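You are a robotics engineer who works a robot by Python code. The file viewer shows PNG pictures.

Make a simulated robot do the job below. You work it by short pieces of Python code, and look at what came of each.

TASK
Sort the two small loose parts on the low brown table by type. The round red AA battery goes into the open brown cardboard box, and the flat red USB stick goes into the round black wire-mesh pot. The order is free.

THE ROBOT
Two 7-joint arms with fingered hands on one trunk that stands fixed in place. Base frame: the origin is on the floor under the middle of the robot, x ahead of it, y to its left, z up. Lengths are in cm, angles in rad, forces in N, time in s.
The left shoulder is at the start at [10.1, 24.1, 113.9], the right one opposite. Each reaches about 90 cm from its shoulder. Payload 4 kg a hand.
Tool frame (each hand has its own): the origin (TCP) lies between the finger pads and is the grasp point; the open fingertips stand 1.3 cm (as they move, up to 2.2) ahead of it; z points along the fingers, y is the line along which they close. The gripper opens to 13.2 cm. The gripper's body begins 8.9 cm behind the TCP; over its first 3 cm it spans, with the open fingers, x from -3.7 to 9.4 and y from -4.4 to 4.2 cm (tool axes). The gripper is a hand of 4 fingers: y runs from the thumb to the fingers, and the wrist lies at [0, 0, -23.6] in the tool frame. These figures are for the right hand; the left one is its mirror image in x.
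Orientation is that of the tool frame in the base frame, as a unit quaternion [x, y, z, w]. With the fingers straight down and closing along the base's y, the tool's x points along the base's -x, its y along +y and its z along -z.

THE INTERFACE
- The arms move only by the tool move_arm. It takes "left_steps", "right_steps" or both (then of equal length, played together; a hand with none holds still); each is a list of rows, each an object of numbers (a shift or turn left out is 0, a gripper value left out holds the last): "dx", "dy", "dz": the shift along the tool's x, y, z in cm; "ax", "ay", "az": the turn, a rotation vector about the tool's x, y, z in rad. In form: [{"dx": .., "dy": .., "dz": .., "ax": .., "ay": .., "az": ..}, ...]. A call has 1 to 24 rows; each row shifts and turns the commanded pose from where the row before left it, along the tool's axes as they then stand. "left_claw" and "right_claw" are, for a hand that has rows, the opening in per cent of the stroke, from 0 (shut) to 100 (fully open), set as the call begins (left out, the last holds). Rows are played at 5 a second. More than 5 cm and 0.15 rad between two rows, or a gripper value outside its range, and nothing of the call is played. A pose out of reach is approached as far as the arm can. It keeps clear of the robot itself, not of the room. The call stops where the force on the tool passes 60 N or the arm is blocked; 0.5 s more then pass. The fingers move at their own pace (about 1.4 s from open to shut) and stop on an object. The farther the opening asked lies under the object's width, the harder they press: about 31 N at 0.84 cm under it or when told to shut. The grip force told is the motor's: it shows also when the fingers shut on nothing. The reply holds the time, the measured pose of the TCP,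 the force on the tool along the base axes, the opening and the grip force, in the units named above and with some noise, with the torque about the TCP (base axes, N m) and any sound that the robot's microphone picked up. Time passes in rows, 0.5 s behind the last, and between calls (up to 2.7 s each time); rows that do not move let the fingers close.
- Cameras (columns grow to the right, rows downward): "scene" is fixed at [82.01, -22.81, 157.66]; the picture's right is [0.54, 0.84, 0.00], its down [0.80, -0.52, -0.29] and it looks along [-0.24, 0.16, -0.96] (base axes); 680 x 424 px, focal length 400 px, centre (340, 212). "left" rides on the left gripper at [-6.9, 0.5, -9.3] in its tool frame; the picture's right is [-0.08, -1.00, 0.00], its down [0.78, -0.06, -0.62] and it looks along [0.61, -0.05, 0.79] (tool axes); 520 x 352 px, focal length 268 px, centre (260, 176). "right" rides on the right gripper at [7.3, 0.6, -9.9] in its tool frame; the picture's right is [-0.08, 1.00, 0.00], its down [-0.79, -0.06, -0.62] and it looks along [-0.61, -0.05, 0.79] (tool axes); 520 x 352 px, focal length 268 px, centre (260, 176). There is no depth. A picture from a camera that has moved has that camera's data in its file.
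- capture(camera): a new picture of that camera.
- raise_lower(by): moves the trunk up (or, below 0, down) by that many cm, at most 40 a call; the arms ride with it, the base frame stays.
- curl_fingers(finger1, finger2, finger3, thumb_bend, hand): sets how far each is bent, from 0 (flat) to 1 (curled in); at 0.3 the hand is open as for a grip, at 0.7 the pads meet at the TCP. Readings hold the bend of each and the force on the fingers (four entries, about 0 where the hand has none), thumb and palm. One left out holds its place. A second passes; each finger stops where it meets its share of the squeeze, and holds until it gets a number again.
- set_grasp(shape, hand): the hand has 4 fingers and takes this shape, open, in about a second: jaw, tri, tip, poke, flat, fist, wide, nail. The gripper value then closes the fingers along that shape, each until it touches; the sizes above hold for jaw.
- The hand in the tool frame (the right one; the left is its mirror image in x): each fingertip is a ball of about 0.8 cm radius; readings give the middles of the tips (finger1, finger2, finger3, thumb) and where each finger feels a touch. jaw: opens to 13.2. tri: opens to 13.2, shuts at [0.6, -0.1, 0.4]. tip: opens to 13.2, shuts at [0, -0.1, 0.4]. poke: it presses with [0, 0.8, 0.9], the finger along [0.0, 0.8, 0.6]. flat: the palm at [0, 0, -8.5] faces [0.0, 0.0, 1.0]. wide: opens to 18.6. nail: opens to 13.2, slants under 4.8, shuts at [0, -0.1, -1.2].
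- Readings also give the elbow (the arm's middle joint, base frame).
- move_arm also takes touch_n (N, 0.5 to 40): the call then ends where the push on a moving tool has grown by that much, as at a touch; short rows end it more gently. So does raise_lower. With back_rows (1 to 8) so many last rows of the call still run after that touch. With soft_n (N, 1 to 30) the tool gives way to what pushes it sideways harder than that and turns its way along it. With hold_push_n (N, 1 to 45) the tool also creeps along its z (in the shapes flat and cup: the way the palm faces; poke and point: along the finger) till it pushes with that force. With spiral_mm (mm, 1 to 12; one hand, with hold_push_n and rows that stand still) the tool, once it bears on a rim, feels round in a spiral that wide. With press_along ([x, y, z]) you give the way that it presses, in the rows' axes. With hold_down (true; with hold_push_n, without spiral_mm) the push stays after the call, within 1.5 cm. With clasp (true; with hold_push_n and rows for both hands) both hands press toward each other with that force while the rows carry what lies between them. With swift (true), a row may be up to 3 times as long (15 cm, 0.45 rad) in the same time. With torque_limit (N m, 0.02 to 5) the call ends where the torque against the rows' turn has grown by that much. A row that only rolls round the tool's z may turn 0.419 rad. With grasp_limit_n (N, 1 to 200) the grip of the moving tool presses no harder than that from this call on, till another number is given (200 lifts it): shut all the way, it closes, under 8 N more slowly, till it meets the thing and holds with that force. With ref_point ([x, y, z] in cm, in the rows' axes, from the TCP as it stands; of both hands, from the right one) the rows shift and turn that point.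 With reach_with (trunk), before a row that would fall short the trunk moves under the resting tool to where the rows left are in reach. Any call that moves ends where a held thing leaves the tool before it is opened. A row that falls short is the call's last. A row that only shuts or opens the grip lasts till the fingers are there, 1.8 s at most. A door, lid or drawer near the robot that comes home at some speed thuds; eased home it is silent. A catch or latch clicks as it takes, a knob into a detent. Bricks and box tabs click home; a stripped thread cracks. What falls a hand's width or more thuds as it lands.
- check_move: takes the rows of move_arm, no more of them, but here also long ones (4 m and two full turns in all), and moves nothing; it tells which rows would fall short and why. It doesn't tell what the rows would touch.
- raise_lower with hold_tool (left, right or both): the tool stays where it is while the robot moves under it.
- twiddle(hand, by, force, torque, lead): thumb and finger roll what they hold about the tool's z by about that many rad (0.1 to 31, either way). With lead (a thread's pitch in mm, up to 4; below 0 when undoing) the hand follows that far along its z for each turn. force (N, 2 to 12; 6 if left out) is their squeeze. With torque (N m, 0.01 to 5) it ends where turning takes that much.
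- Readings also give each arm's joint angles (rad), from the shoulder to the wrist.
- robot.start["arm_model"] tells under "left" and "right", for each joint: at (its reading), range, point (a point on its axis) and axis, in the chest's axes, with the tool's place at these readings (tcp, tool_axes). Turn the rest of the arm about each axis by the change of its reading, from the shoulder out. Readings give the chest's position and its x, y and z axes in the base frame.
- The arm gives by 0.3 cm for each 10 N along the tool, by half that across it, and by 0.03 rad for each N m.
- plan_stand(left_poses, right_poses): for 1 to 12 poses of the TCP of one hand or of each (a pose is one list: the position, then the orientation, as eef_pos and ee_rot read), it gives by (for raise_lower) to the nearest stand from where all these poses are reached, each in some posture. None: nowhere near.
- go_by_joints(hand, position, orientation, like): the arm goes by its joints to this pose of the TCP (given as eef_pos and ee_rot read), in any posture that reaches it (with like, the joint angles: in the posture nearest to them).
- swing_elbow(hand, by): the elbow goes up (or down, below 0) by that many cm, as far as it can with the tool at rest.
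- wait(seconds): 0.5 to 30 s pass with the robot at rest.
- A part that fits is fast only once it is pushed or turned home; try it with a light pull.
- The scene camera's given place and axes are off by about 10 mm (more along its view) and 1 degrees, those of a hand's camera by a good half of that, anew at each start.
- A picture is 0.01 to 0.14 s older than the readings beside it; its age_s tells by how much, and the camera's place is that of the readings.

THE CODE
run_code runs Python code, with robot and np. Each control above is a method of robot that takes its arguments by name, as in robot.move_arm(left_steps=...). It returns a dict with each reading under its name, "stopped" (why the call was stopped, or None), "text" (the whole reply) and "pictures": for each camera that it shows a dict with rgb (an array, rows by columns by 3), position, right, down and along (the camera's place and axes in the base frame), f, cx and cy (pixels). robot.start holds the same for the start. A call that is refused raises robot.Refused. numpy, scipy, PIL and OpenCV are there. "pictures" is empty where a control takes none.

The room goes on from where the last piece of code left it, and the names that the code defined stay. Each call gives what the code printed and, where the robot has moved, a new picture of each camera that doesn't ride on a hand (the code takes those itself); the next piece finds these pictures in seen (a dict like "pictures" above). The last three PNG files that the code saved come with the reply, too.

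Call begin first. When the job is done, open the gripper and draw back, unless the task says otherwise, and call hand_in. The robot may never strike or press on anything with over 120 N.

Request:
begin()

```text
The code runs in /workdir/runs/start0.
time_s: 0.0
left_eef_pos: [51.01, 15.9, 100.81]
left_ee_rot: [0.0, 1.0, 0.0, 0.0]
left_ft_force: [0.0, 1.0, -0.1]
left_moment: [-0.03, 0.0, 0.01]
left_grip_width: 13.15
left_gripper_force: 0.0
left_shape: jaw
left_bend: [0.3, 0.3, 0.3, 0.3]
left_finger forces: [0.0, 0.1, 0.0, 0.0, 0.0, 0.1]
left_fingertips: [[-2.26, 7.39, 0.54], [0.01, 7.44, 0.46], [2.36, 7.4, 0.53], [-0.03, -7.51, 0.43]]
left_joint angles: [2.941, -0.127, 0.141, 1.915, 0.084, -0.815, 1.693]
left_elbow: [26.02, 19.24, 144.11]
right_eef_pos: [50.83, -34.05, 92.5]
right_ee_rot: [0.0, 1.0, 0.001, 0.0]
right_ft_force: [1.2, 0.2, 0.2]
right_moment: [-0.01, 0.0, 0.04]
right_grip_width: 13.17
right_gripper_force: 0.0
right_shape: jaw
right_bend: [0.3, 0.3, 0.3, 0.3]
right_finger forces: [0.0, 0.0, 0.0, 0.0, 0.0, 0.0]
right_fingertips: [[2.29, 7.33, 0.49], [-0.01, 7.4, 0.46], [-2.37, 7.41, 0.48], [-0.06, -7.54, 0.39]]
right_joint angles: [2.768, 0.164, -0.175, 1.953, -0.072, -0.599, -1.745]
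right_elbow: [30.95, -30.5, 140.95]
trunk travel left (down, up): [-15.3, 19.8]
chest position: [8.13, -0.05, 114.34]
chest axes: [[0.9801, -0.0002, -0.1983], [0.0002, 1.0, 0.0], [0.1983, 0.0, 0.9801]]
at 0 s; pictures: scene
```

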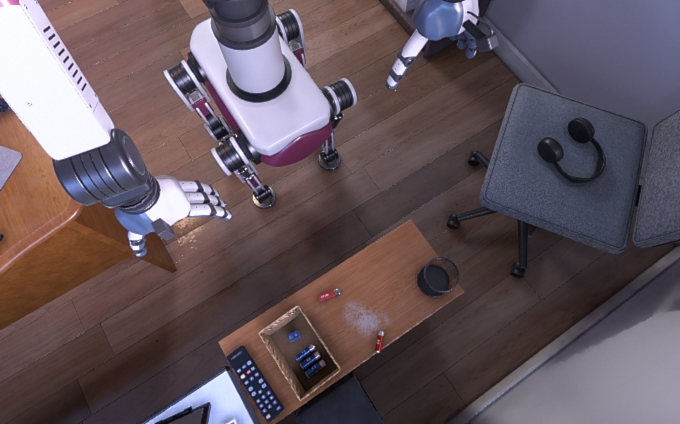

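```python
from PIL import Image
import numpy as np, cv2
print(robot.start.keys())
print({k:v for k,v in robot.start.items() if k not in('pictures',)})
def save(p,name,crop=None,s=1):
    im=Image.fromarray(np.asarray(p['rgb']).astype(np.uint8))
    if crop: im=im.crop(crop)
    im=im.resize((int(im.width*s),int(im.height*s)),Image.LANCZOS)
    im.save(name)
sc=robot.start['pictures']['scene']
print({k:v for k,v in sc.items() if k!='rgb'})
save(sc,'a.png',(200,200,480,424),4)
l=robot.capture(camera='left'); r=robot.capture(camera='right')
save(l['pictures']['left'],'l.png',s=2);save(r['pictures']['right'],'r.png',s=2)
print({k:v for k,v in l['pictures']['left'].items() if k!='rgb'})
print({k:v for k,v in r['pictures']['right'].items() if k!='rgb'})
```

```text
dict_keys(['stopped', 'text', 'time_s', 'left_eef_pos', 'left_ee_rot', 'left_ft_force', 'left_moment', 'left_grip_width', 'left_gripper_force', 'left_shape', 'left_bend', 'left_finger forces', 'left_fingertips', 'left_joint angles', 'left_elbow', 'right_eef_pos', 'right_ee_rot', 'right_ft_force', 'right_moment', 'right_grip_width', 'right_gripper_force', 'right_shape', 'right_bend', 'right_finger forces', 'right_fingertips', 'right_joint angles', 'right_elbow', 'trunk travel left (down, up)', 'chest position', 'chest axes', 'pictures', 'arm_model'])
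{'stopped': None, 'text': 'time_s: 0.0\nleft_eef_pos: [51.01, 15.9, 100.81]\nleft_ee_rot: [0.0, 1.0, 0.0, 0.0]\nleft_ft_force: [0.0, 1.0, -0.1]\nleft_moment: [-0.03, 0.0, 0.01]\nleft_grip_width: 13.15\nleft_gripper_force: 0.0\nleft_shape: jaw\nleft_bend: [0.3, 0.3, 0.3, 0.3]\nleft_finger forces: [0.0, 0.1, 0.0, 0.0, 0.0, 0.1]\nleft_fingertips: [[-2.26, 7.39, 0.54], [0.01, 7.44, 0.46], [2.36, 7.4, 0.53], [-0.03, -7.51, 0.43]]\nleft_joint angles: [2.941, -0.127, 0.141, 1.915, 0.084, -0.815, 1.693]\nleft_elbow: [26.02, 19.24, 144.11]\nright_eef_pos: [50.83, -34.05, 92.5]\nright_ee_rot: [0.0, 1.0, 0.001, 0.0]\nright_ft_force: [1.2, 0.2, 0.2]\nright_moment: [-0.01, 0.0, 0.04]\nright_grip_width: 13.17\nright_gripper_force: 0.0\nright_shape: jaw\nright_bend: [0.3, 0.3, 0.3, 0.3]\nright_finger forces: [0.0, 0.0, 0.0, 0.0, 0.0, 0.0]\nright_fingertips: [[2.29, 7.33, 0.49], [-0.01, 7.4, 0.46], [-2.37, 7.41, 0.48], [-0.06, -7.54, 0.39]]\nright_joint angles: [2.768, 0.164, -0.175, 1.953, -0.072, -0.599, -1.745]\nright_elbow: [30.95, -30.5, 140.95]\ntrunk travel left (down, up): [-15.3, 19.8]\nchest position: [8.13, -0.05, 114.34]\nchest axes: [[0.9801, -0.0002, -0.1983], [0.0002, 1.0, 0.0], [0.1983, 0.0, 0.9801]]', 'time_s': 0.0, 'left_eef_pos': [51.01, 15.9, 100.81], 'left_ee_rot': [0.0, 1.0, 0.0, 0.0], 'left_ft_force': [0.0, 1.0, -0.1], 'left_moment': [-0.03, 0.0, 0.01], 'left_grip_width': 13.15, 'left_gripper_force': 0.0, 'left_shape': 'jaw', 'left_bend': [0.3, 0.3, 0.3, 0.3], 'left_finger forces': [0.0, 0.1, 0.0, 0.0, 0.0, 0.1], 'left_fingertips': [[-2.26, 7.39, 0.54], [0.01, 7.44, 0.46], [2.36, 7.4, 0.53], [-0.03, -7.51, 0.43]], 'left_joint angles': [2.941, -0.127, 0.141, 1.915, 0.084, -0.815, 1.693], 'left_elbow': [26.02, 19.24, 144.11], 'right_eef_pos': [50.83, -34.05, 92.5],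 'right_ee_rot': [0.0, 1.0, 0.001, 0.0], 'right_ft_force': [1.2, 0.2, 0.2], 'right_moment': [-0.01, 0.0, 0.04], 'right_grip_width': 13.17, 'right_gripper_force': 0.0, 'right_shape': 'jaw', 'right_bend': [0.3, 0.3, 0.3, 0.3], 'right_finger forces': [0.0, 0.0, 0.0, 0.0, 0.0, 0.0], 'right_fingertips': [[2.29, 7.33, 0.49], [-0.01, 7.4, 0.46], [-2.37, 7.41, 0.48], [-0.06, -7.54, 0.39]], 'right_joint angles': [2.768, 0.164, -0.175, 1.953, -0.072, -0.599, -1.745], 'right_elbow': [30.95, -30.5, 140.95], 'trunk travel left (down, up)': [-15.3, 19.8], 'chest position': [8.13, -0.05, 114.34], 'chest axes': [[0.9801, -0.0002, -0.1983], [0.0002, 1.0, 0.0], [0.1983, 0.0, 0.9801]], 'arm_model': {'left': {'at': [2.94123, -0.12758, 0.14172, 1.91393, 0.08412, -0.81489, 1.69332], 'range': [[-1.15192, 2.96706], [-0.40143, 2.56563], [-2.56563, 2.56563], [0.03491, 2.51327], [-2.86234, 2.86234], [-2.00713, 2.00713], [-3.00197, 3.00197]], 'point': [[2.0, 17.02, 0.0], [2.0, 24.12, 0.0], [4.03, 22.81, 10.01], [11.72, 19.32, 32.71], [21.82, 17.91, 29.91], [40.0, 15.99, 18.51], [41.09, 15.99, 13.12]], 'axis': [[0.0, -1.0, 0.0], [-0.98, 0.0, 0.199], [-0.1974, 0.1273, -0.972], [0.1636, 0.9819, 0.0954], [-0.8438, 0.0891, 0.5291], [-0.1201, -0.9925, -0.0243], [-0.1983, 0.0, 0.9802]], 'slides': [False, False, False, False, False, False, False], 'tcp': [44.69, 15.99, -4.66], 'tool_axes': [[-0.9802, 0.0002, -0.1983], [0.0002, 1.0, 0.0], [0.1983, 0.0, -0.9802]]}, 'right': {'at': [2.76792, 0.16319, -0.17436, 1.95285, -0.07208, -0.59812, -1.74568], 'range': [[-1.15192, 2.96706], [-0.40143, 2.56563], [-2.56563, 2.56563], [0.03491, 2.51327], [-2.86234, 2.86234], [-2.00713, 2.00713], [-3.00197, 3.00197]], 'point': [[2.0, -17.02, 0.0], [2.0, -24.12, 0.0], [5.71, -25.79, 9.46], [17.12, -30.22, 30.35], [26.33, -31.87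, 25.41], [41.56, -33.99, 10.32], [42.65, -33.99, 4.93]], 'axis': [[0.0, -1.0, 0.0], [0.931, 0.0, -0.3651], [0.3602, -0.1625, 0.9186], [0.22, 0.9717, 0.0856], [0.7069, -0.0983, -0.7004], [-0.171, -0.9847, -0.0344], [0.1978, -0.0002, -0.9802]], 'slides': [False, False, False, False, False, False, False], 'tcp': [46.24, -33.99, -12.85], 'tool_axes': [[-0.9802, 0.0004, -0.1978], [0.0004, 1.0, -0.0001], [0.1978, -0.0002, -0.9802]]}}}
{'position': array([ 82.01, -22.81, 157.66]), 'right': array([0.5429, 0.8398, 0.    ]), 'down': array([ 0.8035, -0.5195, -0.2907]), 'along': array([-0.2441,  0.1578, -0.9568]), 'f': 400.0, 'cx': 340.0, 'cy': 212.0, 'age_s': 0.053}
{'position': array([ 57.96,  16.62, 109.99]), 'right': array([ 0.0772, -0.997 , -0.0022]), 'down': array([-0.7852, -0.0621,  0.6162]), 'along': array([-0.6144, -0.0459, -0.7876]), 'f': 268.4, 'cx': 260.0, 'cy': 176.0, 'age_s': 0.043}
{'position': array([ 43.66, -33.48, 102.38]), 'right': array([7.79e-02, 9.97e-01, 8.00e-04]), 'down': array([ 0.7853, -0.0619,  0.616 ]), 'along': array([ 0.6142, -0.0473, -0.7877]), 'f': 268.4, 'cx': 260.0, 'cy': 176.0, 'age_s': 0.041}
at 0 s; pictures: a.png, l.png, r.png
```

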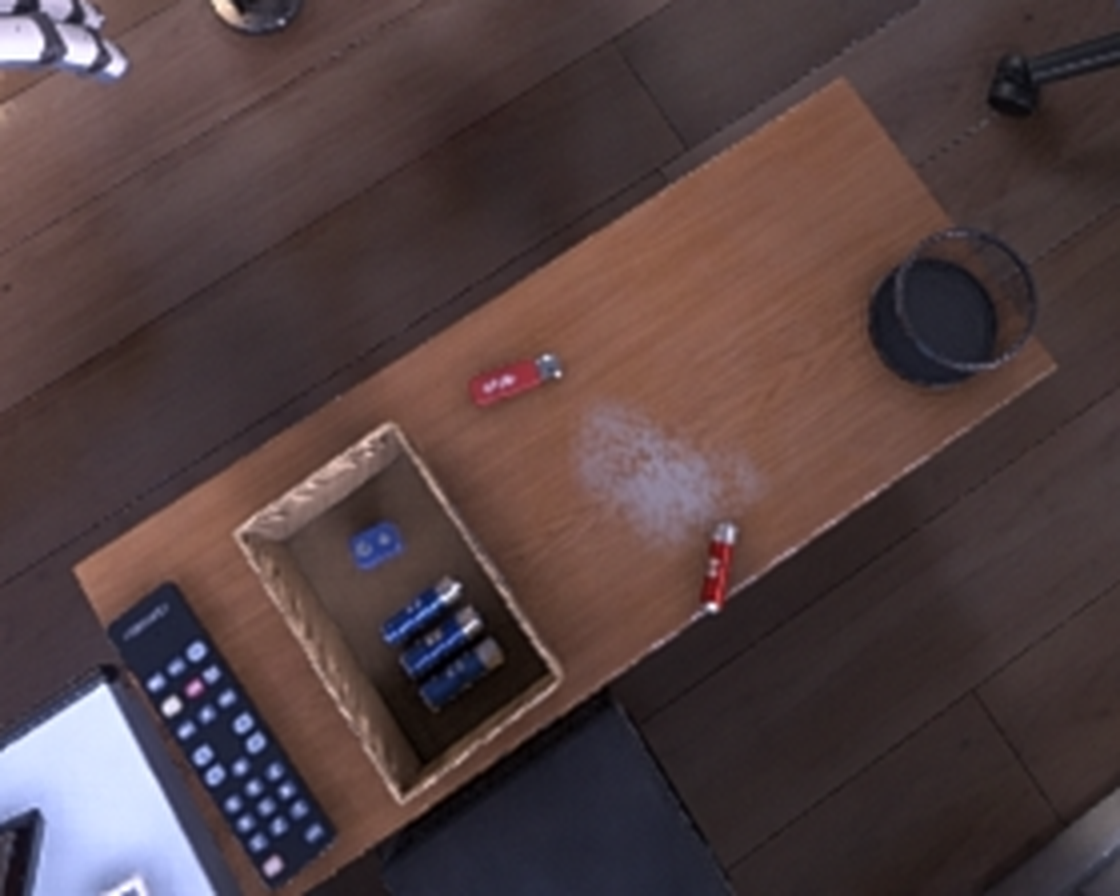

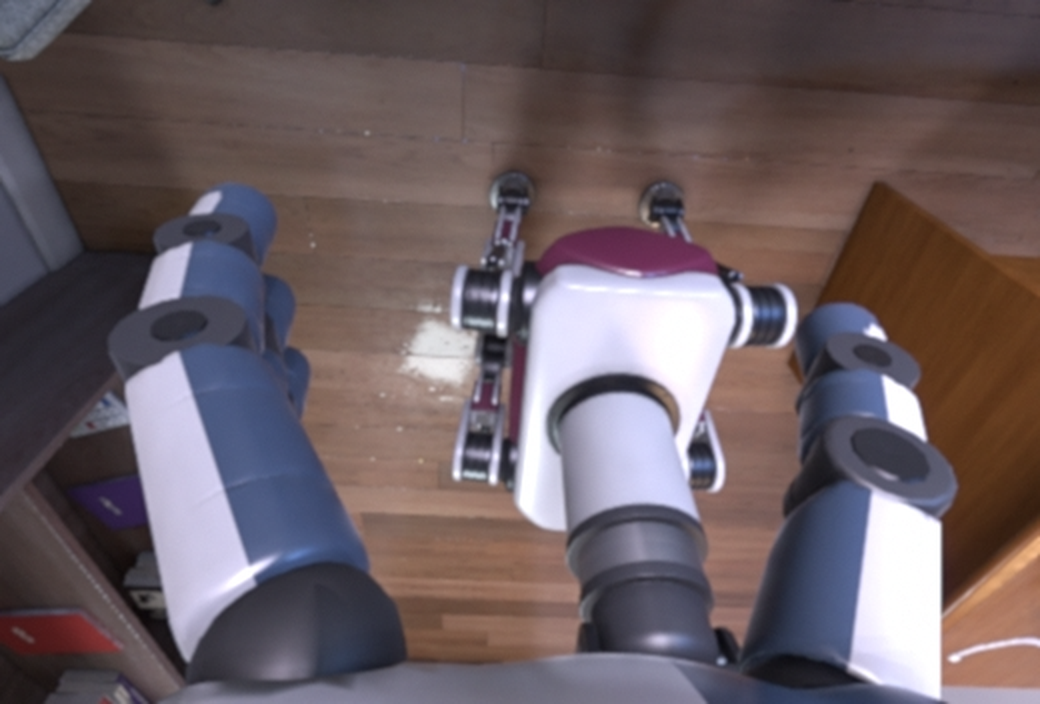

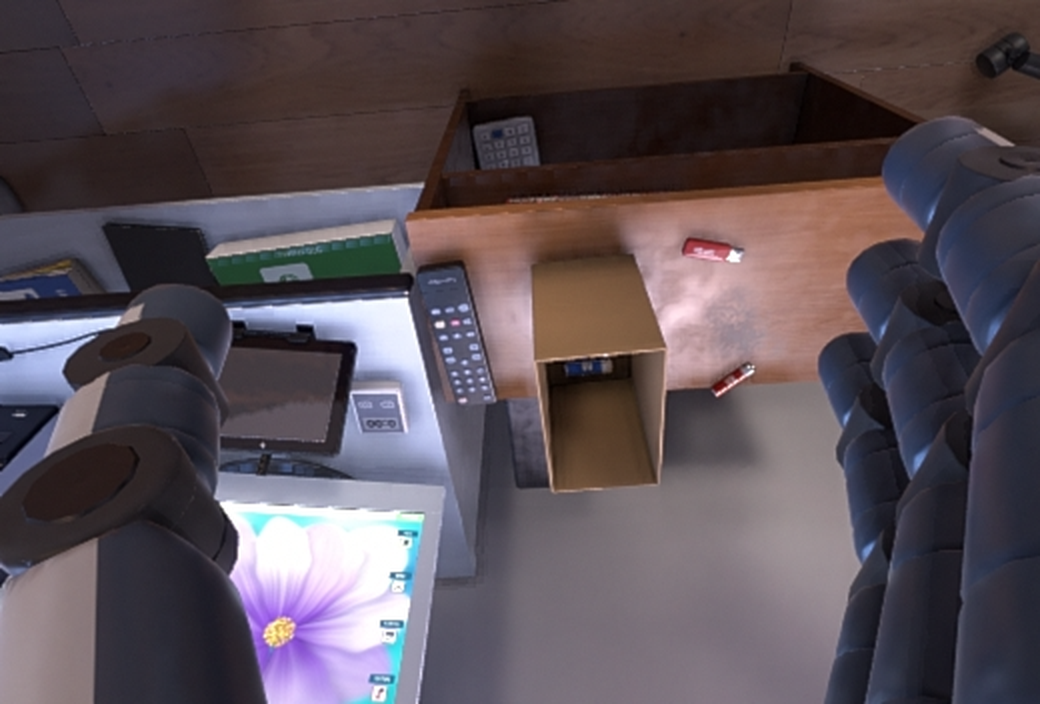

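```python
def ray(p,u,v):
    d=np.array(p['along'])+np.array(p['right'])*(u-p['cx'])/p['f']+np.array(p['down'])*(v-p['cy'])/p['f']
    return np.array(p['position'],float),d/np.linalg.norm(d)
def tri(*obs):
    A=np.zeros((3,3));b=np.zeros(3);R=[]
    for p,u,v in obs:
        o,d=ray(p,u,v);M=np.eye(3)-np.outer(d,d);A+=M;b+=M@o;R.append((o,M))
    x=np.linalg.solve(A,b)
    return x.round(2),[round(float(np.linalg.norm(M@(x-o))),2) for o,M in R]
def onz(p,u,v,z):
    o,d=ray(p,u,v);return (o+d*(z-o[2])/d[2]).round(2)
def proj(p,x):
    v=np.array(x)-p['position'];z=v@p['along']
    return np.array([p['cx']+p['f']*(v@p['right'])/z,p['cy']+p['f']*(v@p['down'])/z]).round(1)
r0=r['pictures']['right']
S=lambda x,y:(sc,200+x/4,200+y/4)
Rr=lambda x,y:(r0,x/2,y/2)
for n,a,b in [('usb',(515,380),(712,250)),('bat',(718,567),(733,379)),('tab corner',(75,570),(409,215)),
 ('box near-right',(236,535),(535,361)),('box near-left',(393,424),(666,348)),('box far-left',(563,677),(659,485)),('box far-right',(402,803),(553,491)),('remote pink',(195,688),(456,323))]:
    print(n,tri(S(*a),Rr(*b)))
save(r0,'r.png',(190,80,450,260),4)
```

```text
usb (array([ 71.44, -18.08,  53.17]), [2.27, 2.27])
bat (array([ 87.96, -13.66,  54.4 ]), [2.25, 2.25])
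tab corner (array([ 66.77, -48.89,  47.88]), [1.66, 1.66])
box near-right (array([ 72.36, -35.94,  67.45]), [1.57, 1.57])
box near-left (array([ 71.57, -25.56,  68.11]), [1.91, 1.91])
box far-left (array([ 87.55, -24.87,  69.22]), [1.7, 1.7])
box far-right (array([ 88.44, -35.11,  68.57]), [1.56, 1.56])
remote pink (array([ 77.45, -44.72,  53.46]), [1.51, 1.51])
at 0 s; pictures: r.png
```

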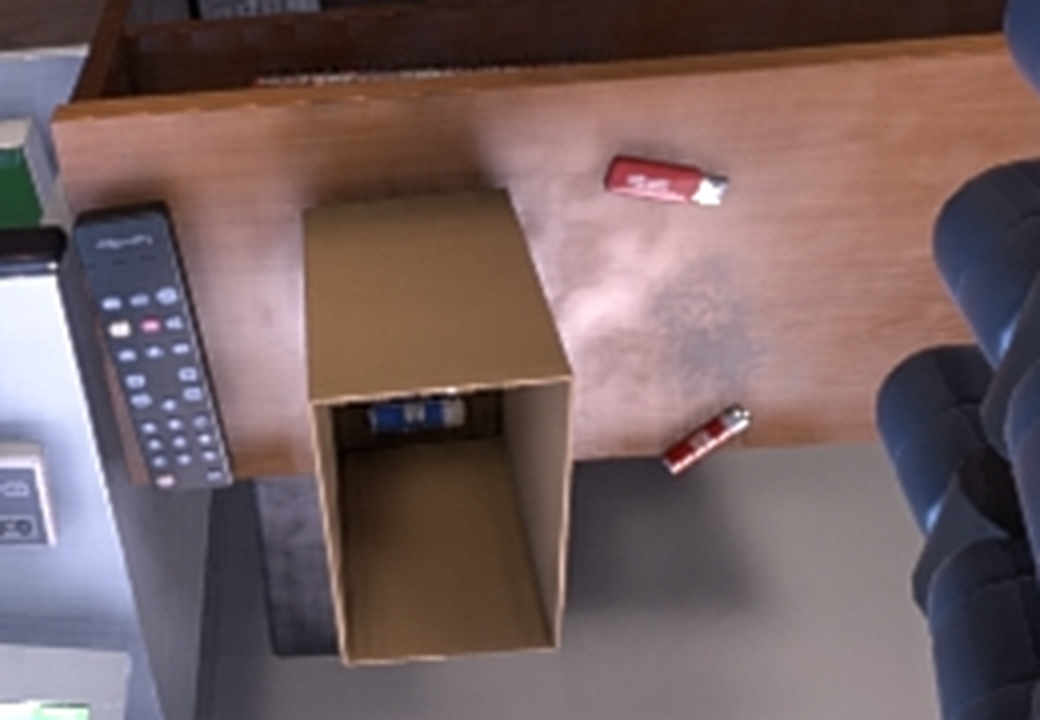

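```python
from scipy.spatial.transform import Rotation as Rot
for n,a in [('usb a',(472,392)),('usb b',(562,366)),('bat a',(726,525)),('bat b',(710,610)),('pot base',(932,322)),('t1',(75,570)),('t2',(842,78)),('t3',(1055,368))]:
    print(n,onz(*S(*a),53))
print('pot top',[onz(*S(965,298),z) for z in (60,62,64)])
for n,a in [('usb a',(683,245)),('usb b',(743,256)),('bat a',(753,366)),('bat b',(713,393))]:
    print(n,onz(*Rr(*a),53))
def Rdown(yaw=0,tilt=0):
    # yaw about base z ; tilt: fingers lean toward +x
    return Rot.from_euler('y',-tilt)*Rot.from_euler('z',yaw)*Rot.from_quat([0,1,0,0])
def pose(p,R): return list(map(float,p))+list(map(float,R.as_quat()))
for h in('left','right'):
  for n,p,yaws in [('usb',[71.5,-18,53],[-90,90]),('bat',[88,-13.5,53],[-135,45]),('box',[78,-30,68],[0,90,-90]),('pot',[85,7,64],[0,90,-90])]:
    for y in yaws:
      for t in (0,20,35):
        try:
            o=robot.plan_stand(**{h+'_poses':[pose(p,Rdown(np.radians(y),np.radians(t)))]})
            print(h,n,y,t,o['text'][:160].replace('\n',' | '))
        except Exception as e: print(h,n,y,t,'ERR',e)
```

```text
usb a [ 71.62 -22.82  53.  ]
usb b [ 73.37 -17.07  53.  ]
bat a [ 87.2  -13.78  53.  ]
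bat b [ 90.81 -17.47  53.  ]
pot base [84.06  4.65 53.  ]
t1 [ 67.43 -49.31  53.  ]
t2 [67.51  9.39 53.  ]
t3 [90.73  9.54 53.  ]
pot top [array([83.85,  5.37, 60.  ]), array([83.81,  4.79, 62.  ]), array([83.77,  4.22, 64.  ])]
usb a [ 69.77 -18.95  53.  ]
usb b [ 71.51 -12.69  53.  ]
bat a [86.46 -8.91 53.  ]
bat b [ 90.49 -13.04  53.  ]
left usb -90 0 by: None
left usb -90 20 by: None
left usb -90 35 by: None
left usb 90 0 by: None
left usb 90 20 by: None
left usb 90 35 by: None
left bat -135 0 by: None
left bat -135 20 by: None
left bat -135 35 by: None
left bat 45 0 by: None
left bat 45 20 by: None
left bat 45 35 by: None
left box 0 0 by: None
left box 0 20 by: None
left box 0 35 by: None
left box 90 0 by: None
left box 90 20 by: None
left box 90 35 by: None
left box -90 0 by: None
left box -90 20 by: None
left box -90 35 by: None
left pot 0 0 by: None
left pot 0 20 by: None
left pot 0 35 by: -10.0
left pot 90 0 by: None
left pot 90 20 by: None
left pot 90 35 by: -10.0
left pot -90 0 by: None
left pot -90 20 by: None
left pot -90 35 by: -10.0
right usb -90 0 by: -10.0
right usb -90 20 by: -10.0
right usb -90 35 by: -10.0
right usb 90 0 by: -10.0
right usb 90 20 by: -10.0
right usb 90 35 by: -10.0
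right bat -135 0 by: None
right bat -135 20 by: None
right bat -135 35 by: None
right bat 45 0 by: None
right bat 45 20 by: None
right bat 45 35 by: None
right box 0 0 by: -10.0
right box 0 20 by: -10.0
right box 0 35 by: -10.0
right box 90 0 by: -10.0
right box 90 20 by: -10.0
right box 90 35 by: -10.0
right box -90 0 by: -10.0
right box -90 20 by: -10.0
right box -90 35 by: -10.0
right pot 0 0 by: None
right pot 0 20 by: None
right pot 0 35 by: None
right pot 90 0 by: None
right pot 90 20 by: None
right pot 90 35 by: None
right pot -90 0 by: None
right pot -90 20 by: None
right pot -90 35 by: None
at 0 s; pictures: scene
```

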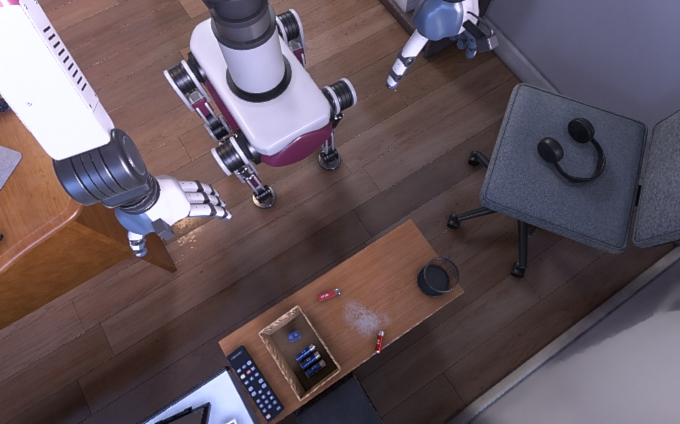

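```python
def show(o,h=('right',)):
    for l in o['text'].split('\n'):
        if not l.startswith(('left_','right_')) or l.startswith(tuple(h)): print(l)
o=robot.raise_lower(by=-15)
show(o,('left','right'))
r1=robot.capture(camera='right')['pictures']['right']
save(r1,'r.png',s=2)
```

```text
time_s: 2.4
left_eef_pos: [51.08, 15.98, 85.88]
left_ee_rot: [0.0, 1.0, 0.0, 0.0]
left_ft_force: [0.6, -0.4, 0.6]
left_moment: [0.01, 0.01, 0.0]
left_grip_width: 13.16
left_gripper_force: 0.0
left_shape: jaw
left_bend: [0.3, 0.3, 0.3, 0.3]
left_finger forces: [0.0, 0.0, 0.0, 0.0, 0.1, 0.1]
left_fingertips: [[-2.26, 7.39, 0.54], [0.01, 7.44, 0.46], [2.36, 7.4, 0.53], [-0.03, -7.51, 0.43]]
left_joint angles: [2.969, 0.766, 1.168, 2.272, -1.094, -1.36, 2.918]
left_elbow: [41.5, 46.1, 114.89]
right_eef_pos: [49.09, -33.98, 65.05]
right_ee_rot: [0.0, 0.984, 0.0, -0.177]
right_ft_force: [0.2, 0.1, -0.2]
right_moment: [-0.01, 0.02, 0.0]
right_grip_width: 13.17
right_gripper_force: 0.1
right_shape: jaw
right_bend: [0.3, 0.3, 0.3, 0.3]
right_finger forces: [0.0, 0.0, 0.1, 0.0, 0.0, 0.1]
right_fingertips: [[2.29, 7.33, 0.49], [-0.01, 7.4, 0.46], [-2.37, 7.41, 0.48], [-0.06, -7.54, 0.39]]
right_joint angles: [2.957, 0.23, -0.152, 2.058, -0.236, -0.562, -1.616]
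right_elbow: [48.06, -32.43, 117.58]
trunk travel left (down, up): [-0.3, 34.8]
chest position: [19.2, -0.0, 99.35]
chest axes: [[0.7826, 0.0, -0.6226], [0.0, 1.0, 0.0], [0.6226, 0.0, 0.7826]]
the right hand was carried 1.9 cm aside
at 2 s; pictures: scene, r.png
```

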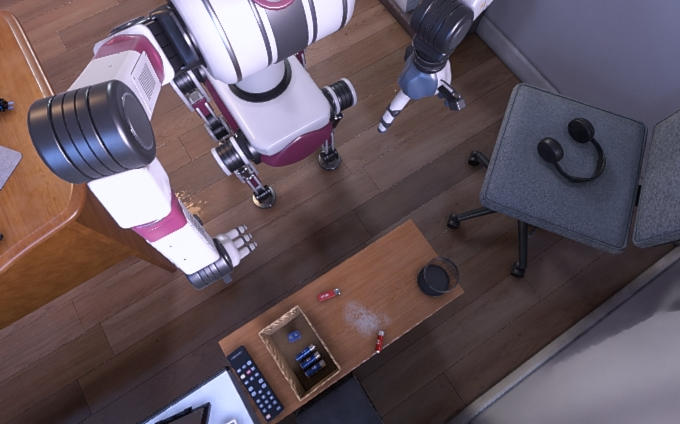

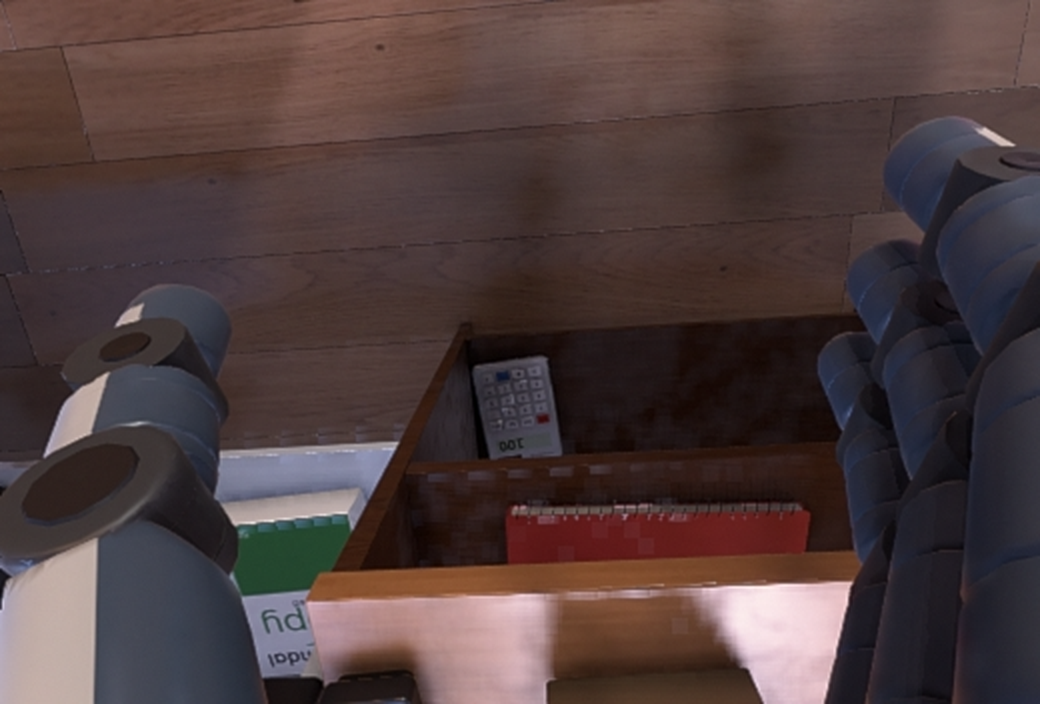

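```python
R1=lambda x,y:(r1,x/2,y/2)
print('corner',tri(Rr(409,215),R1(307,600)))
print('floor foot',tri(Rr(465,88),R1(466,323)))
print('box base L',tri(Rr(531,265),R1(548,682)),tri(Rr(633,255),R1(750,669)))
AM=robot.start['arm_model']
def fk(h,q,o):
    m=AM[h];T=np.eye(4)
    pts=[]
    for i in range(7):
        a=np.array(m['axis'][i]);a=a/np.linalg.norm(a);p=np.array(m['point'][i])
        pts.append((T@np.r_[p,1])[:3])
        Ri=Rot.from_rotvec(a*(q[i]-m['at'][i])).as_matrix();Ti=np.eye(4);Ti[:3,:3]=Ri;Ti[:3,3]=p-Ri@p
        T=T@Ti
    C=np.array(o['chest axes']).T;c=np.array(o['chest position'])
    P=C@(T@np.r_[m['tcp'],1])[:3]+c
    Rm=C@T[:3,:3]@np.array(m['tool_axes']).T
    return P,Rot.from_matrix(Rm),[C@p+c for p in pts]
P,Rm,pts=fk('right',o['right_joint angles'],o);print(P,Rm.as_quat(),np.round(pts,1))
from scipy.optimize import least_squares
def ik(h,p,R,o,q0=None,n=6):
    rg=np.array(AM[h]['range']);res=[]
    rng=np.random.default_rng(0)
    for k in range(n):
        qq=np.array(q0 if q0 is not None else o[h+'_joint angles'],float) if k==0 else rg[:,0]+rng.random(7)*(rg[:,1]-rg[:,0])
        qq=np.clip(qq,rg[:,0]+1e-3,rg[:,1]-1e-3)
        def f(q):
            P,Rm,_=fk(h,q,o);return np.r_[P-p,30*(Rm*R.inv()).as_rotvec()]
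        s=least_squares(f,qq,bounds=(rg[:,0],rg[:,1]),max_nfev=60)
        res.append((round(float(np.linalg.norm(s.fun)),2),s.x.round(2)))
        if res[-1][0]<0.05: break
    return min(res,key=lambda t:t[0])
for n,p,yaws in [('bat',[88,-13.5,53],[-135,45]),('pot',[84,6,64],[0,90,-90])]:
    for y in yaws:
      for t in (0,10,20,30):
        print(n,y,t,ik('right',np.array(p),Rdown(np.radians(y),np.radians(t)),o,n=3),robot.plan_stand(right_poses=[pose(p,Rdown(np.radians(y),np.radians(t)))])['text'])
```

```text
corner (array([ 62.54, -44.67,  57.63]), [0.07, 0.07])
floor foot (array([ 62.56, -43.56,   9.09]), [0.13, 0.13])
box base L (array([ 68.76, -34.28,  56.78]), [0.07, 0.07]) (array([ 68.48, -24.6 ,  56.68]), [0.05, 0.05])
[ 49.03244902 -33.95932237  65.10440543] [-2.31772264e-04  9.84257671e-01  1.53291004e-04 -1.76739245e-01] [[ 20.8 -17.   98.1]
 [ 20.8 -24.1  98.1]
 [ 28.3 -26.5 104.7]
 [ 47.9 -32.4 117.6]
 [ 52.8 -33.5 108.4]
 [ 57.3 -34.   87.3]
 [ 55.3 -34.   82.1]]
bat -135 0 (4.09, array([ 2.  , -0.19, -0.51,  0.18,  0.5 , -1.09,  0.89])) by: None
bat -135 10 (1.12, array([ 1.99, -0.19, -0.4 ,  0.18,  0.35, -0.96,  0.93])) by: None
bat -135 20 (0.0, array([ 2.2 , -0.14,  0.09,  0.67,  2.85,  0.52, -2.01])) by: None
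bat -135 30 (0.0, array([ 2.24, -0.38, -0.41,  0.94, -2.22,  0.22, -2.74])) by: 0.0
bat 45 0 (4.09, array([ 2.01, -0.11,  0.44,  0.18, -0.5 , -1.09, -2.15])) by: None
bat 45 10 (1.12, array([ 1.84, -0.22, -2.35,  0.18, -0.85,  1.11,  0.88])) by: None
bat 45 20 (0.0, array([ 2.17, -0.04,  0.43,  0.67, -0.79, -0.59, -1.81])) by: None
bat 45 30 (1.41, array([ 2.3 , -0.11,  0.11,  0.96, -0.64, -0.18, -1.67])) by: 0.0
pot 0 0 (3.59, array([ 2.13, -0.37,  0.98,  0.18, -1.05, -1.3 , -1.04])) by: None
pot 0 10 (0.83, array([ 2.16, -0.4 ,  0.58,  0.23, -0.73, -1.15, -0.99])) by: None
pot 0 20 (0.0, array([ 2.32, -0.28,  0.71,  0.72, -1.11, -0.88, -0.63])) by: None
pot 0 30 (3.29, array([ 2.52, -0.31,  0.5 ,  1.19,  1.57,  0.54, -3.  ])) by: None
pot 90 0 (3.59, array([ 2.11, -0.36,  1.19,  0.18, -1.27, -1.32, -2.6 ])) by: None
pot 90 10 (0.77, array([ 1.99, -0.4 ,  2.34,  0.18,  0.59,  1.32,  0.55])) by: None
pot 90 20 (1.67, array([ 2.47, -0.36,  0.4 ,  0.91, -0.78, -0.65, -2.18])) by: None
pot 90 30 (0.07, array([ 2.49, -0.4 ,  0.36,  0.97, -1.01, -0.55, -1.92])) by: 0.0
pot -90 0 (3.59, array([ 2.16, -0.4 ,  0.46,  0.18, -0.51, -1.26,  0.49])) by: None
pot -90 10 (0.77, array([ 2.13, -0.4 ,  0.81,  0.18,  2.16,  1.18, -2.57])) by: None
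pot -90 20 (0.0, array([ 2.4 , -0.4 ,  0.34,  0.72,  2.52,  0.76, -2.34])) by: None
pot -90 30 (0.0, array([ 2.49, -0.4 ,  0.36,  0.98,  2.13,  0.54, -1.92])) by: 0.0
at 2 s; pictures: scene
```

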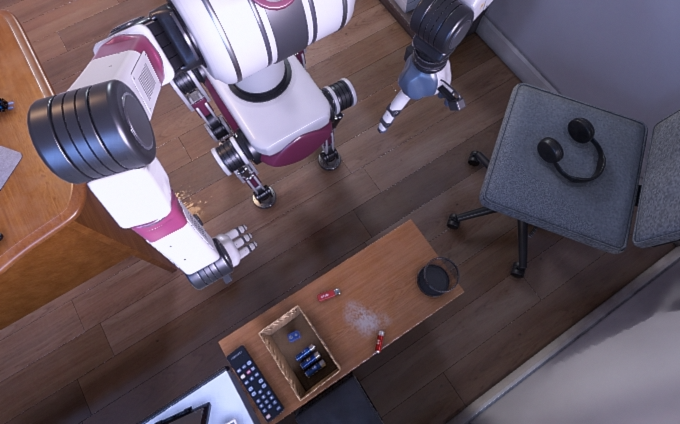

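```python
last=o
def cur(h='right'):
    return np.array(last[h+'_eef_pos'],float),Rot.from_quat(last[h+'_ee_rot'])
def rows_to(p0,R0,p1,R1_,step=3.0,astep=0.1,n=None):
    p1=np.array(p1,float);rv=(R0.inv()*R1_).as_rotvec()
    if n is None: n=max(1,int(np.ceil(max(np.linalg.norm(p1-p0)/step,np.linalg.norm(rv)/astep))))
    rows=[];R=R0
    for i in range(n):
        d=R.inv().apply((p1-p0)/n);a=rv/n
        rows.append(dict(dx=float(d[0]),dy=float(d[1]),dz=float(d[2]),ax=float(a[0]),ay=float(a[1]),az=float(a[2])))
        R=R*Rot.from_rotvec(a)
    return rows
def brief(o,h='right'):
    print('t',o['time_s'],'pos',o[h+'_eef_pos'],'rot',o[h+'_ee_rot'],'F',o[h+'_ft_force'],'w',o[h+'_grip_width'],'gf',o[h+'_gripper_force'],'q',o[h+'_joint angles'],'elbow',o[h+'_elbow'],'stopped',o['stopped'])
    for l in o['text'].split('\n'):
        if not l.startswith(('left_','right_','time_s','trunk travel','chest ')): print('  >',l)
def go(p,R=None,h='right',step=3.0,astep=0.1,check=False,**kw):
    global last
    p0,R0=cur(h)
    if R is None:R=R0
    rows=rows_to(p0,R0,p,R,step,astep)
    if check:
        print(robot.check_move(**{h+'_steps':rows[:24]})['text']);return
    for i in range(0,len(rows),24):
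        last=robot.move_arm(**{h+'_steps':rows[i:i+24]},**kw)
        if last['stopped']:break
    brief(last,h);return last
views=[]
def cap(name='r.png',s=2,h='right'):
    global last
    o=robot.capture(camera=h);p=o['pictures'][h]
    p=dict(p);p['tp'],p['tR']=cur(h)
    views.append(p)
    if name: save(p,name,s=s)
    print('view',len(views)-1)
    return p
go([56,-26,78],Rdown(),check=True)
```

```text
right hand would fall short: row 2, 3, 4, 5, 6 (row 2: the arm would meet the robot's body; short by 0.5 cm and 0.017 rad; another posture of the arm reaches the last pose; with reach_with the robot looks for a place from which the rows are in reach)
right fingertips at the last pose, as now bent (base frame): [[53.6, -18.6, 77.4], [55.9, -18.6, 77.4], [58.2, -18.6, 77.4], [55.9, -33.5, 77.5]]
at 2 s; pictures: scene
```

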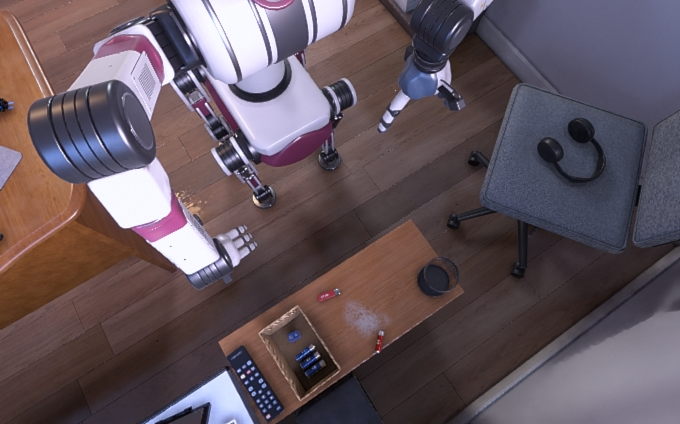

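```python
last=robot.swing_elbow(hand='right',by=-8);brief(last)
go([56,-26,78],Rdown(),check=True)
go([58,-26,76],Rdown(),check=True)
```

```text
t 4.0 pos [49.1, -33.92, 64.87] rot [-0.001, 0.984, 0.0, -0.178] F [-0.6, 0.6, 0.3] w 13.17 gf 0.0 q [2.759, -0.284, -0.543, 2.053, 0.852, -0.756, -2.553] elbow [51.1, -15.58, 112.45] stopped None
  > right hand out of reach, approached as far as the arm can: row 1
right hand would fall short: row 2, 3, 4, 5, 6 (row 2: the arm would meet the robot's body; short by 0.6 cm and 0.017 rad; another posture of the arm reaches the last pose; with reach_with the robot looks for a place from which the rows are in reach)
right fingertips at the last pose, as now bent (base frame): [[53.6, -18.7, 77.6], [55.9, -18.7, 77.6], [58.2, -18.7, 77.6], [55.8, -33.6, 77.7]]
right hand would fall short: row 3, 4, 5, 6 (row 3: the arm would meet the robot's body; short by 2.5 cm and 0.052 rad; another posture of the arm reaches the last pose; with reach_with the robot looks for a place from which the rows are in reach)
right fingertips at the last pose, as now bent (base frame): [[55.6, -18.7, 75.6], [57.9, -18.7, 75.6], [60.2, -18.7, 75.6], [57.8, -33.6, 75.7]]
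at 4 s; pictures: scene
```

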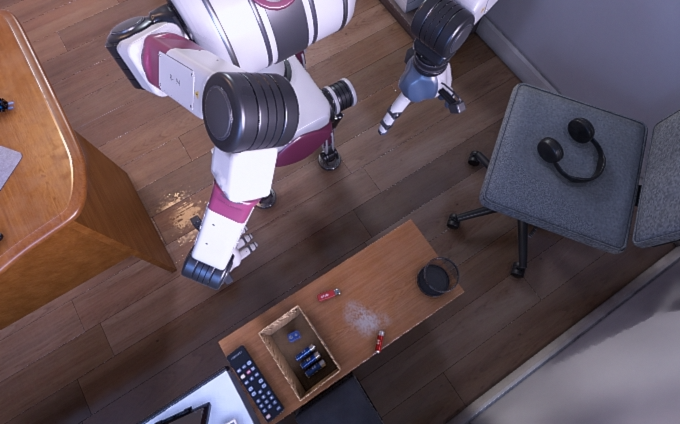

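```python
def ikfam(h,p,R,o,N=30,seed=1):
    rg=np.array(AM[h]['range']);rng=np.random.default_rng(seed);out=[]
    for k in range(N):
        qq=np.array(o[h+'_joint angles'])+rng.normal(size=7)*0.7
        qq=np.clip(qq,rg[:,0]+1e-2,rg[:,1]-1e-2)
        def f(q):
            P,Rm,_=fk(h,q,o);return np.r_[P-p,30*(Rm*R.inv()).as_rotvec()]
        s=least_squares(f,qq,bounds=(rg[:,0],rg[:,1]),max_nfev=60)
        if np.linalg.norm(s.fun)<0.05: out.append((fk(h,s.x,o)[2][3].round(0),s.x.round(2)))
    out.sort(key=lambda t:t[0][2])
    return out
for e,q in ikfam('right',np.array([58,-24,78]),Rdown(),last,16): print(e,q)
for p,R in [([55,-34,65],cur()[1]),([55,-34,70],Rdown(0,0.0)),([56,-34,68],Rdown(0,0.3))]:
    go(p,R,check=True)
```

```text
[ 41. -50. 109.] [ 2.81  0.92  0.99  2.13 -1.33 -1.31 -0.49]
[ 41. -49. 112.] [ 2.91  0.87  0.86  2.13 -1.29 -1.23 -0.51]
every row is in reach
right fingertips at the last pose, as now bent (base frame): [[52.5, -26.7, 65.5], [54.7, -26.7, 64.7], [56.8, -26.7, 63.9], [54.7, -41.6, 64.8]]
right hand would fall short: row 4 (row 4: the arm would meet the robot's body; short by 1.1 cm and 0.052 rad; another posture of the arm reaches the last pose; with reach_with the robot looks for a place from which the rows are in reach)
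right fingertips at the last pose, as now bent (base frame): [[52.6, -26.7, 69.6], [54.9, -26.7, 69.6], [57.2, -26.7, 69.6], [54.8, -41.6, 69.7]]
right hand would fall short: row 5, 6, 7 (row 5: joint 1, 7 at its end (1 is at the shoulder); short by 0.8 cm and 0.087 rad; another posture of the arm reaches the last pose; with reach_with the robot looks for a place from which the rows are in reach)
right fingertips at the last pose, as now bent (base frame): [[53.8, -26.7, 67.0], [56.0, -26.7, 67.7], [58.2, -26.7, 68.3], [55.9, -41.6, 67.8]]
at 4 s; pictures: scene
```

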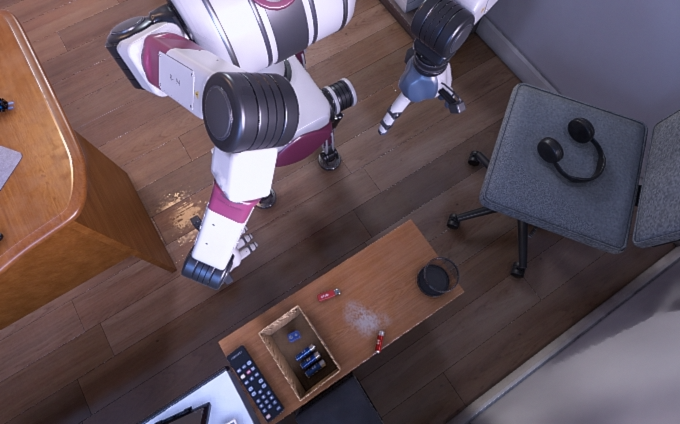

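```python
qs=np.array([2.81,0.92,0.99,2.13,-1.33,-1.31,-0.49])
def simj(q0,q1,h='right'):
    for t in np.linspace(0,1,7):
        P,Rm,pts=fk(h,np.array(q0)*(1-t)+np.array(q1)*t,last);print(P.round(1),Rm.apply([0,0,1]).round(2),pts[3].round(0))
simj(last['right_joint angles'],qs)
```

```text
[ 49.1 -34.   64.9] [-0.35  0.   -0.94] [ 51. -16. 113.]
[ 41.6 -27.1  64.6] [-0.61  0.19 -0.77] [ 52. -22. 113.]
[ 37.5 -22.7  67.1] [-0.77  0.21 -0.61] [ 52. -28. 113.]
[ 37.1 -21.1  69.5] [-0.81  0.12 -0.58] [ 50. -34. 113.]
[ 40.6 -21.   70.8] [-0.71  0.03 -0.71] [ 48. -40. 112.]
[ 48.  -21.7  72.7] [-0.43 -0.   -0.9 ] [ 45. -45. 111.]
[ 57.9 -24.1  77.9] [-0.01  0.   -1.  ] [ 41. -50. 109.]
at 4 s; pictures: none, as the robot has not moved
```

```python
try:
    last=robot.go_by_joints(hand='right',position=[58,-24,78],orientation=[0,1,0,0],like=qs.tolist());brief(last)
    v=cap()
except robot.Refused as e: print(e)
```

```text
t 7.5 pos [57.89, -24.05, 78.07] rot [0.0, 1.0, -0.002, 0.002] F [0.4, -0.3, -0.1] w 13.18 gf 0.1 q [2.758, 0.915, 1.011, 2.117, -1.356, -1.311, -0.489] elbow [40.8, -49.7, 109.4] stopped None
view 0
at 8 s; pictures: scene, r.png
```

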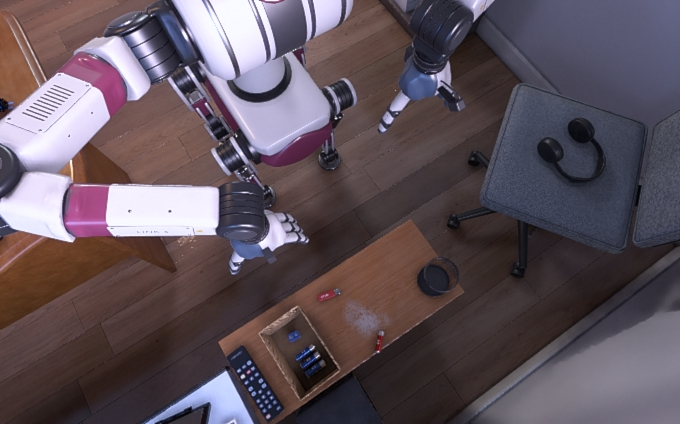

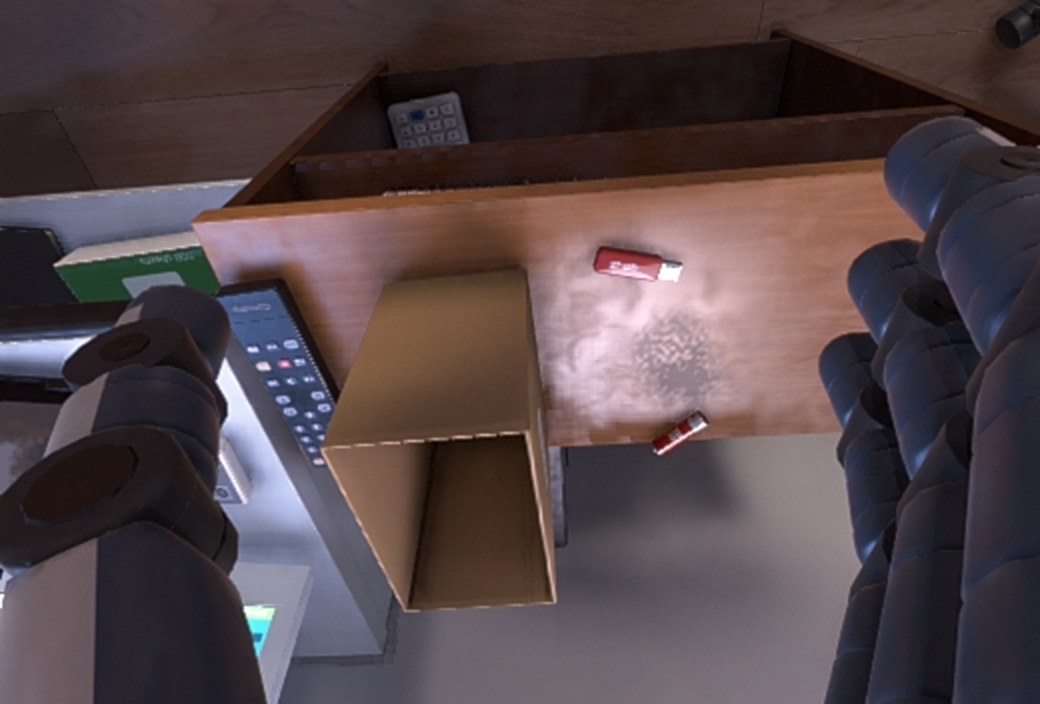

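```python
V=lambda i,x,y:(views[i],x/2,y/2)
print('corner',tri(Rr(409,215),R1(307,600),V(0,192,223)))
print('usb',tri(Rr(712,250),V(0,637,265)))
print('bat',tri(Rr(733,379),V(0,680,433)))
for a,b in [((535,361),(322,448)),((666,348),(531,429)),((659,485),(556,602)),((553,491),(405,611))]: print('box',tri(Rr(*a),V(0,*b)))
go([62,-6,76],Rdown(),check=True)
go([62,-6,76],Rdown());cap('r1.png')
```

```text
corner (array([ 63.12, -44.93,  56.94]), [0.31, 0.08, 0.28])
usb (array([ 68.6 , -17.25,  56.69]), [0.04, 0.04])
bat (array([ 84.67, -12.82,  57.04]), [0.03, 0.03])
box (array([ 69.12, -34.31,  70.93]), [0.01, 0.01])
box (array([ 69.  , -24.45,  70.52]), [0.01, 0.01])
box (array([ 84.69, -23.83,  70.91]), [0.05, 0.05])
box (array([ 84.48, -33.58,  71.2 ]), [0.0, 0.0])
every row is in reach
right fingertips at the last pose, as now bent (base frame): [[59.8, 1.5, 75.5], [62.1, 1.5, 75.5], [64.4, 1.5, 75.5], [62.1, -13.4, 75.6]]
t 10.0 pos [62.16, -6.06, 76.05] rot [0.0, 1.0, 0.0, 0.0] F [-0.1, -0.6, -0.7] w 13.18 gf 0.1 q [2.609, 0.393, 1.176, 1.826, -1.293, -1.257, -0.251] elbow [51.91, -34.5, 108.69] stopped None
  > right joints allow a turn about the tool's z of: [3.491, -2.793]
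view 1
at 10 s; pictures: scene, r1.png
```

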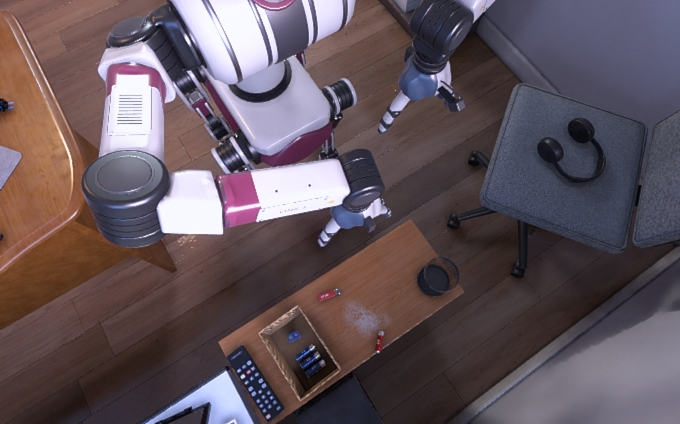

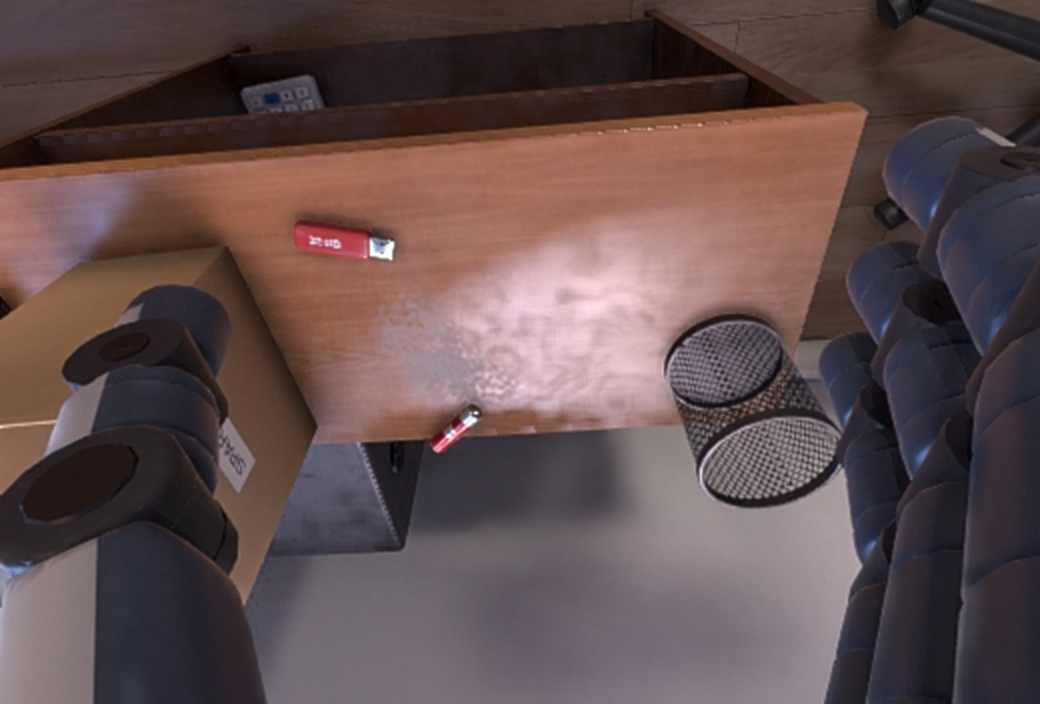

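```python
print('usb',tri(Rr(712,250),V(0,637,265),V(1,344,242)))
print('bat',tri(Rr(733,379),V(0,680,433),V(1,456,429)))
last=robot.set_grasp(shape='nail',hand='right');show(last)
for c in (36,25,15,8,0):
    last=robot.move_arm(right_steps=[{}],right_claw=c)
    print(c,last['right_grip_width'],last['right_fingertips'],last['right_bend'])
    if c in (25,0): cap('r_%d.png'%c)
last=robot.move_arm(right_steps=[{}],right_claw=25)
```

```text
usb (array([ 68.94, -17.07,  56.06]), [0.05, 0.07, 0.02])
bat (array([ 85.13, -12.62,  56.53]), [0.06, 0.08, 0.07])
time_s: 10.9
right_eef_pos: [62.16, -6.06, 76.06]
right_ee_rot: [0.0, 1.0, 0.0, 0.0]
right_ft_force: [0.9, -0.8, 0.3]
right_moment: [-0.01, -0.01, -0.01]
right_grip_width: 13.18
right_gripper_force: 0.0
right_shape: nail
right_bend: [0.02, 0.3, 0.02, 0.25]
right_finger forces: [0.0, 0.0, 0.0, 0.0, 0.0, 0.0]
right_fingertips: [[2.34, 10.08, -1.17], [-0.01, 7.4, 0.46], [-2.36, 10.1, -1.1], [0.05, -7.6, 0.48]]
right_joint angles: [2.609, 0.394, 1.176, 1.826, -1.293, -1.257, -0.251]
right_elbow: [51.91, -34.5, 108.69]
trunk travel left (down, up): [-0.3, 34.8]
chest position: [19.2, 0.02, 99.23]
chest axes: [[0.782, 0.0, -0.6233], [0.0, 1.0, 0.0], [0.6233, 0.0, 0.782]]
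36 4.79 [[2.27, 10.22, -1.21], [-0.07, 3.07, -1.07], [-2.31, 10.24, -1.17], [-0.02, -3.27, -1.25]] [0.02, 0.59, 0.02, 0.42]
25 3.13 [[2.32, 10.3, -1.13], [-0.01, 2.14, -1.16], [-2.26, 10.28, -1.1], [-0.04, -2.49, -1.23]] [0.0, 0.67, 0.0, 0.5]
view 2
15 1.69 [[2.28, 10.0, -1.01], [0.07, 1.56, -1.12], [-2.31, 10.08, -0.99], [0.02, -1.98, -1.28]] [0.03, 0.71, 0.03, 0.53]
8 0.95 [[2.29, 10.25, -1.23], [0.07, 1.28, -1.02], [-2.24, 10.35, -1.29], [-0.01, -1.46, -1.31]] [0.01, 0.72, 0.01, 0.91]
0 0.0 [[2.32, 9.9, -0.93], [0.03, 0.36, -1.07], [-2.23, 9.89, -0.89], [0.03, -0.67, -1.37]] [0.05, 0.76, 0.05, 0.88]
view 3
at 20 s; pictures: scene, r_25.png, r_0.png
```

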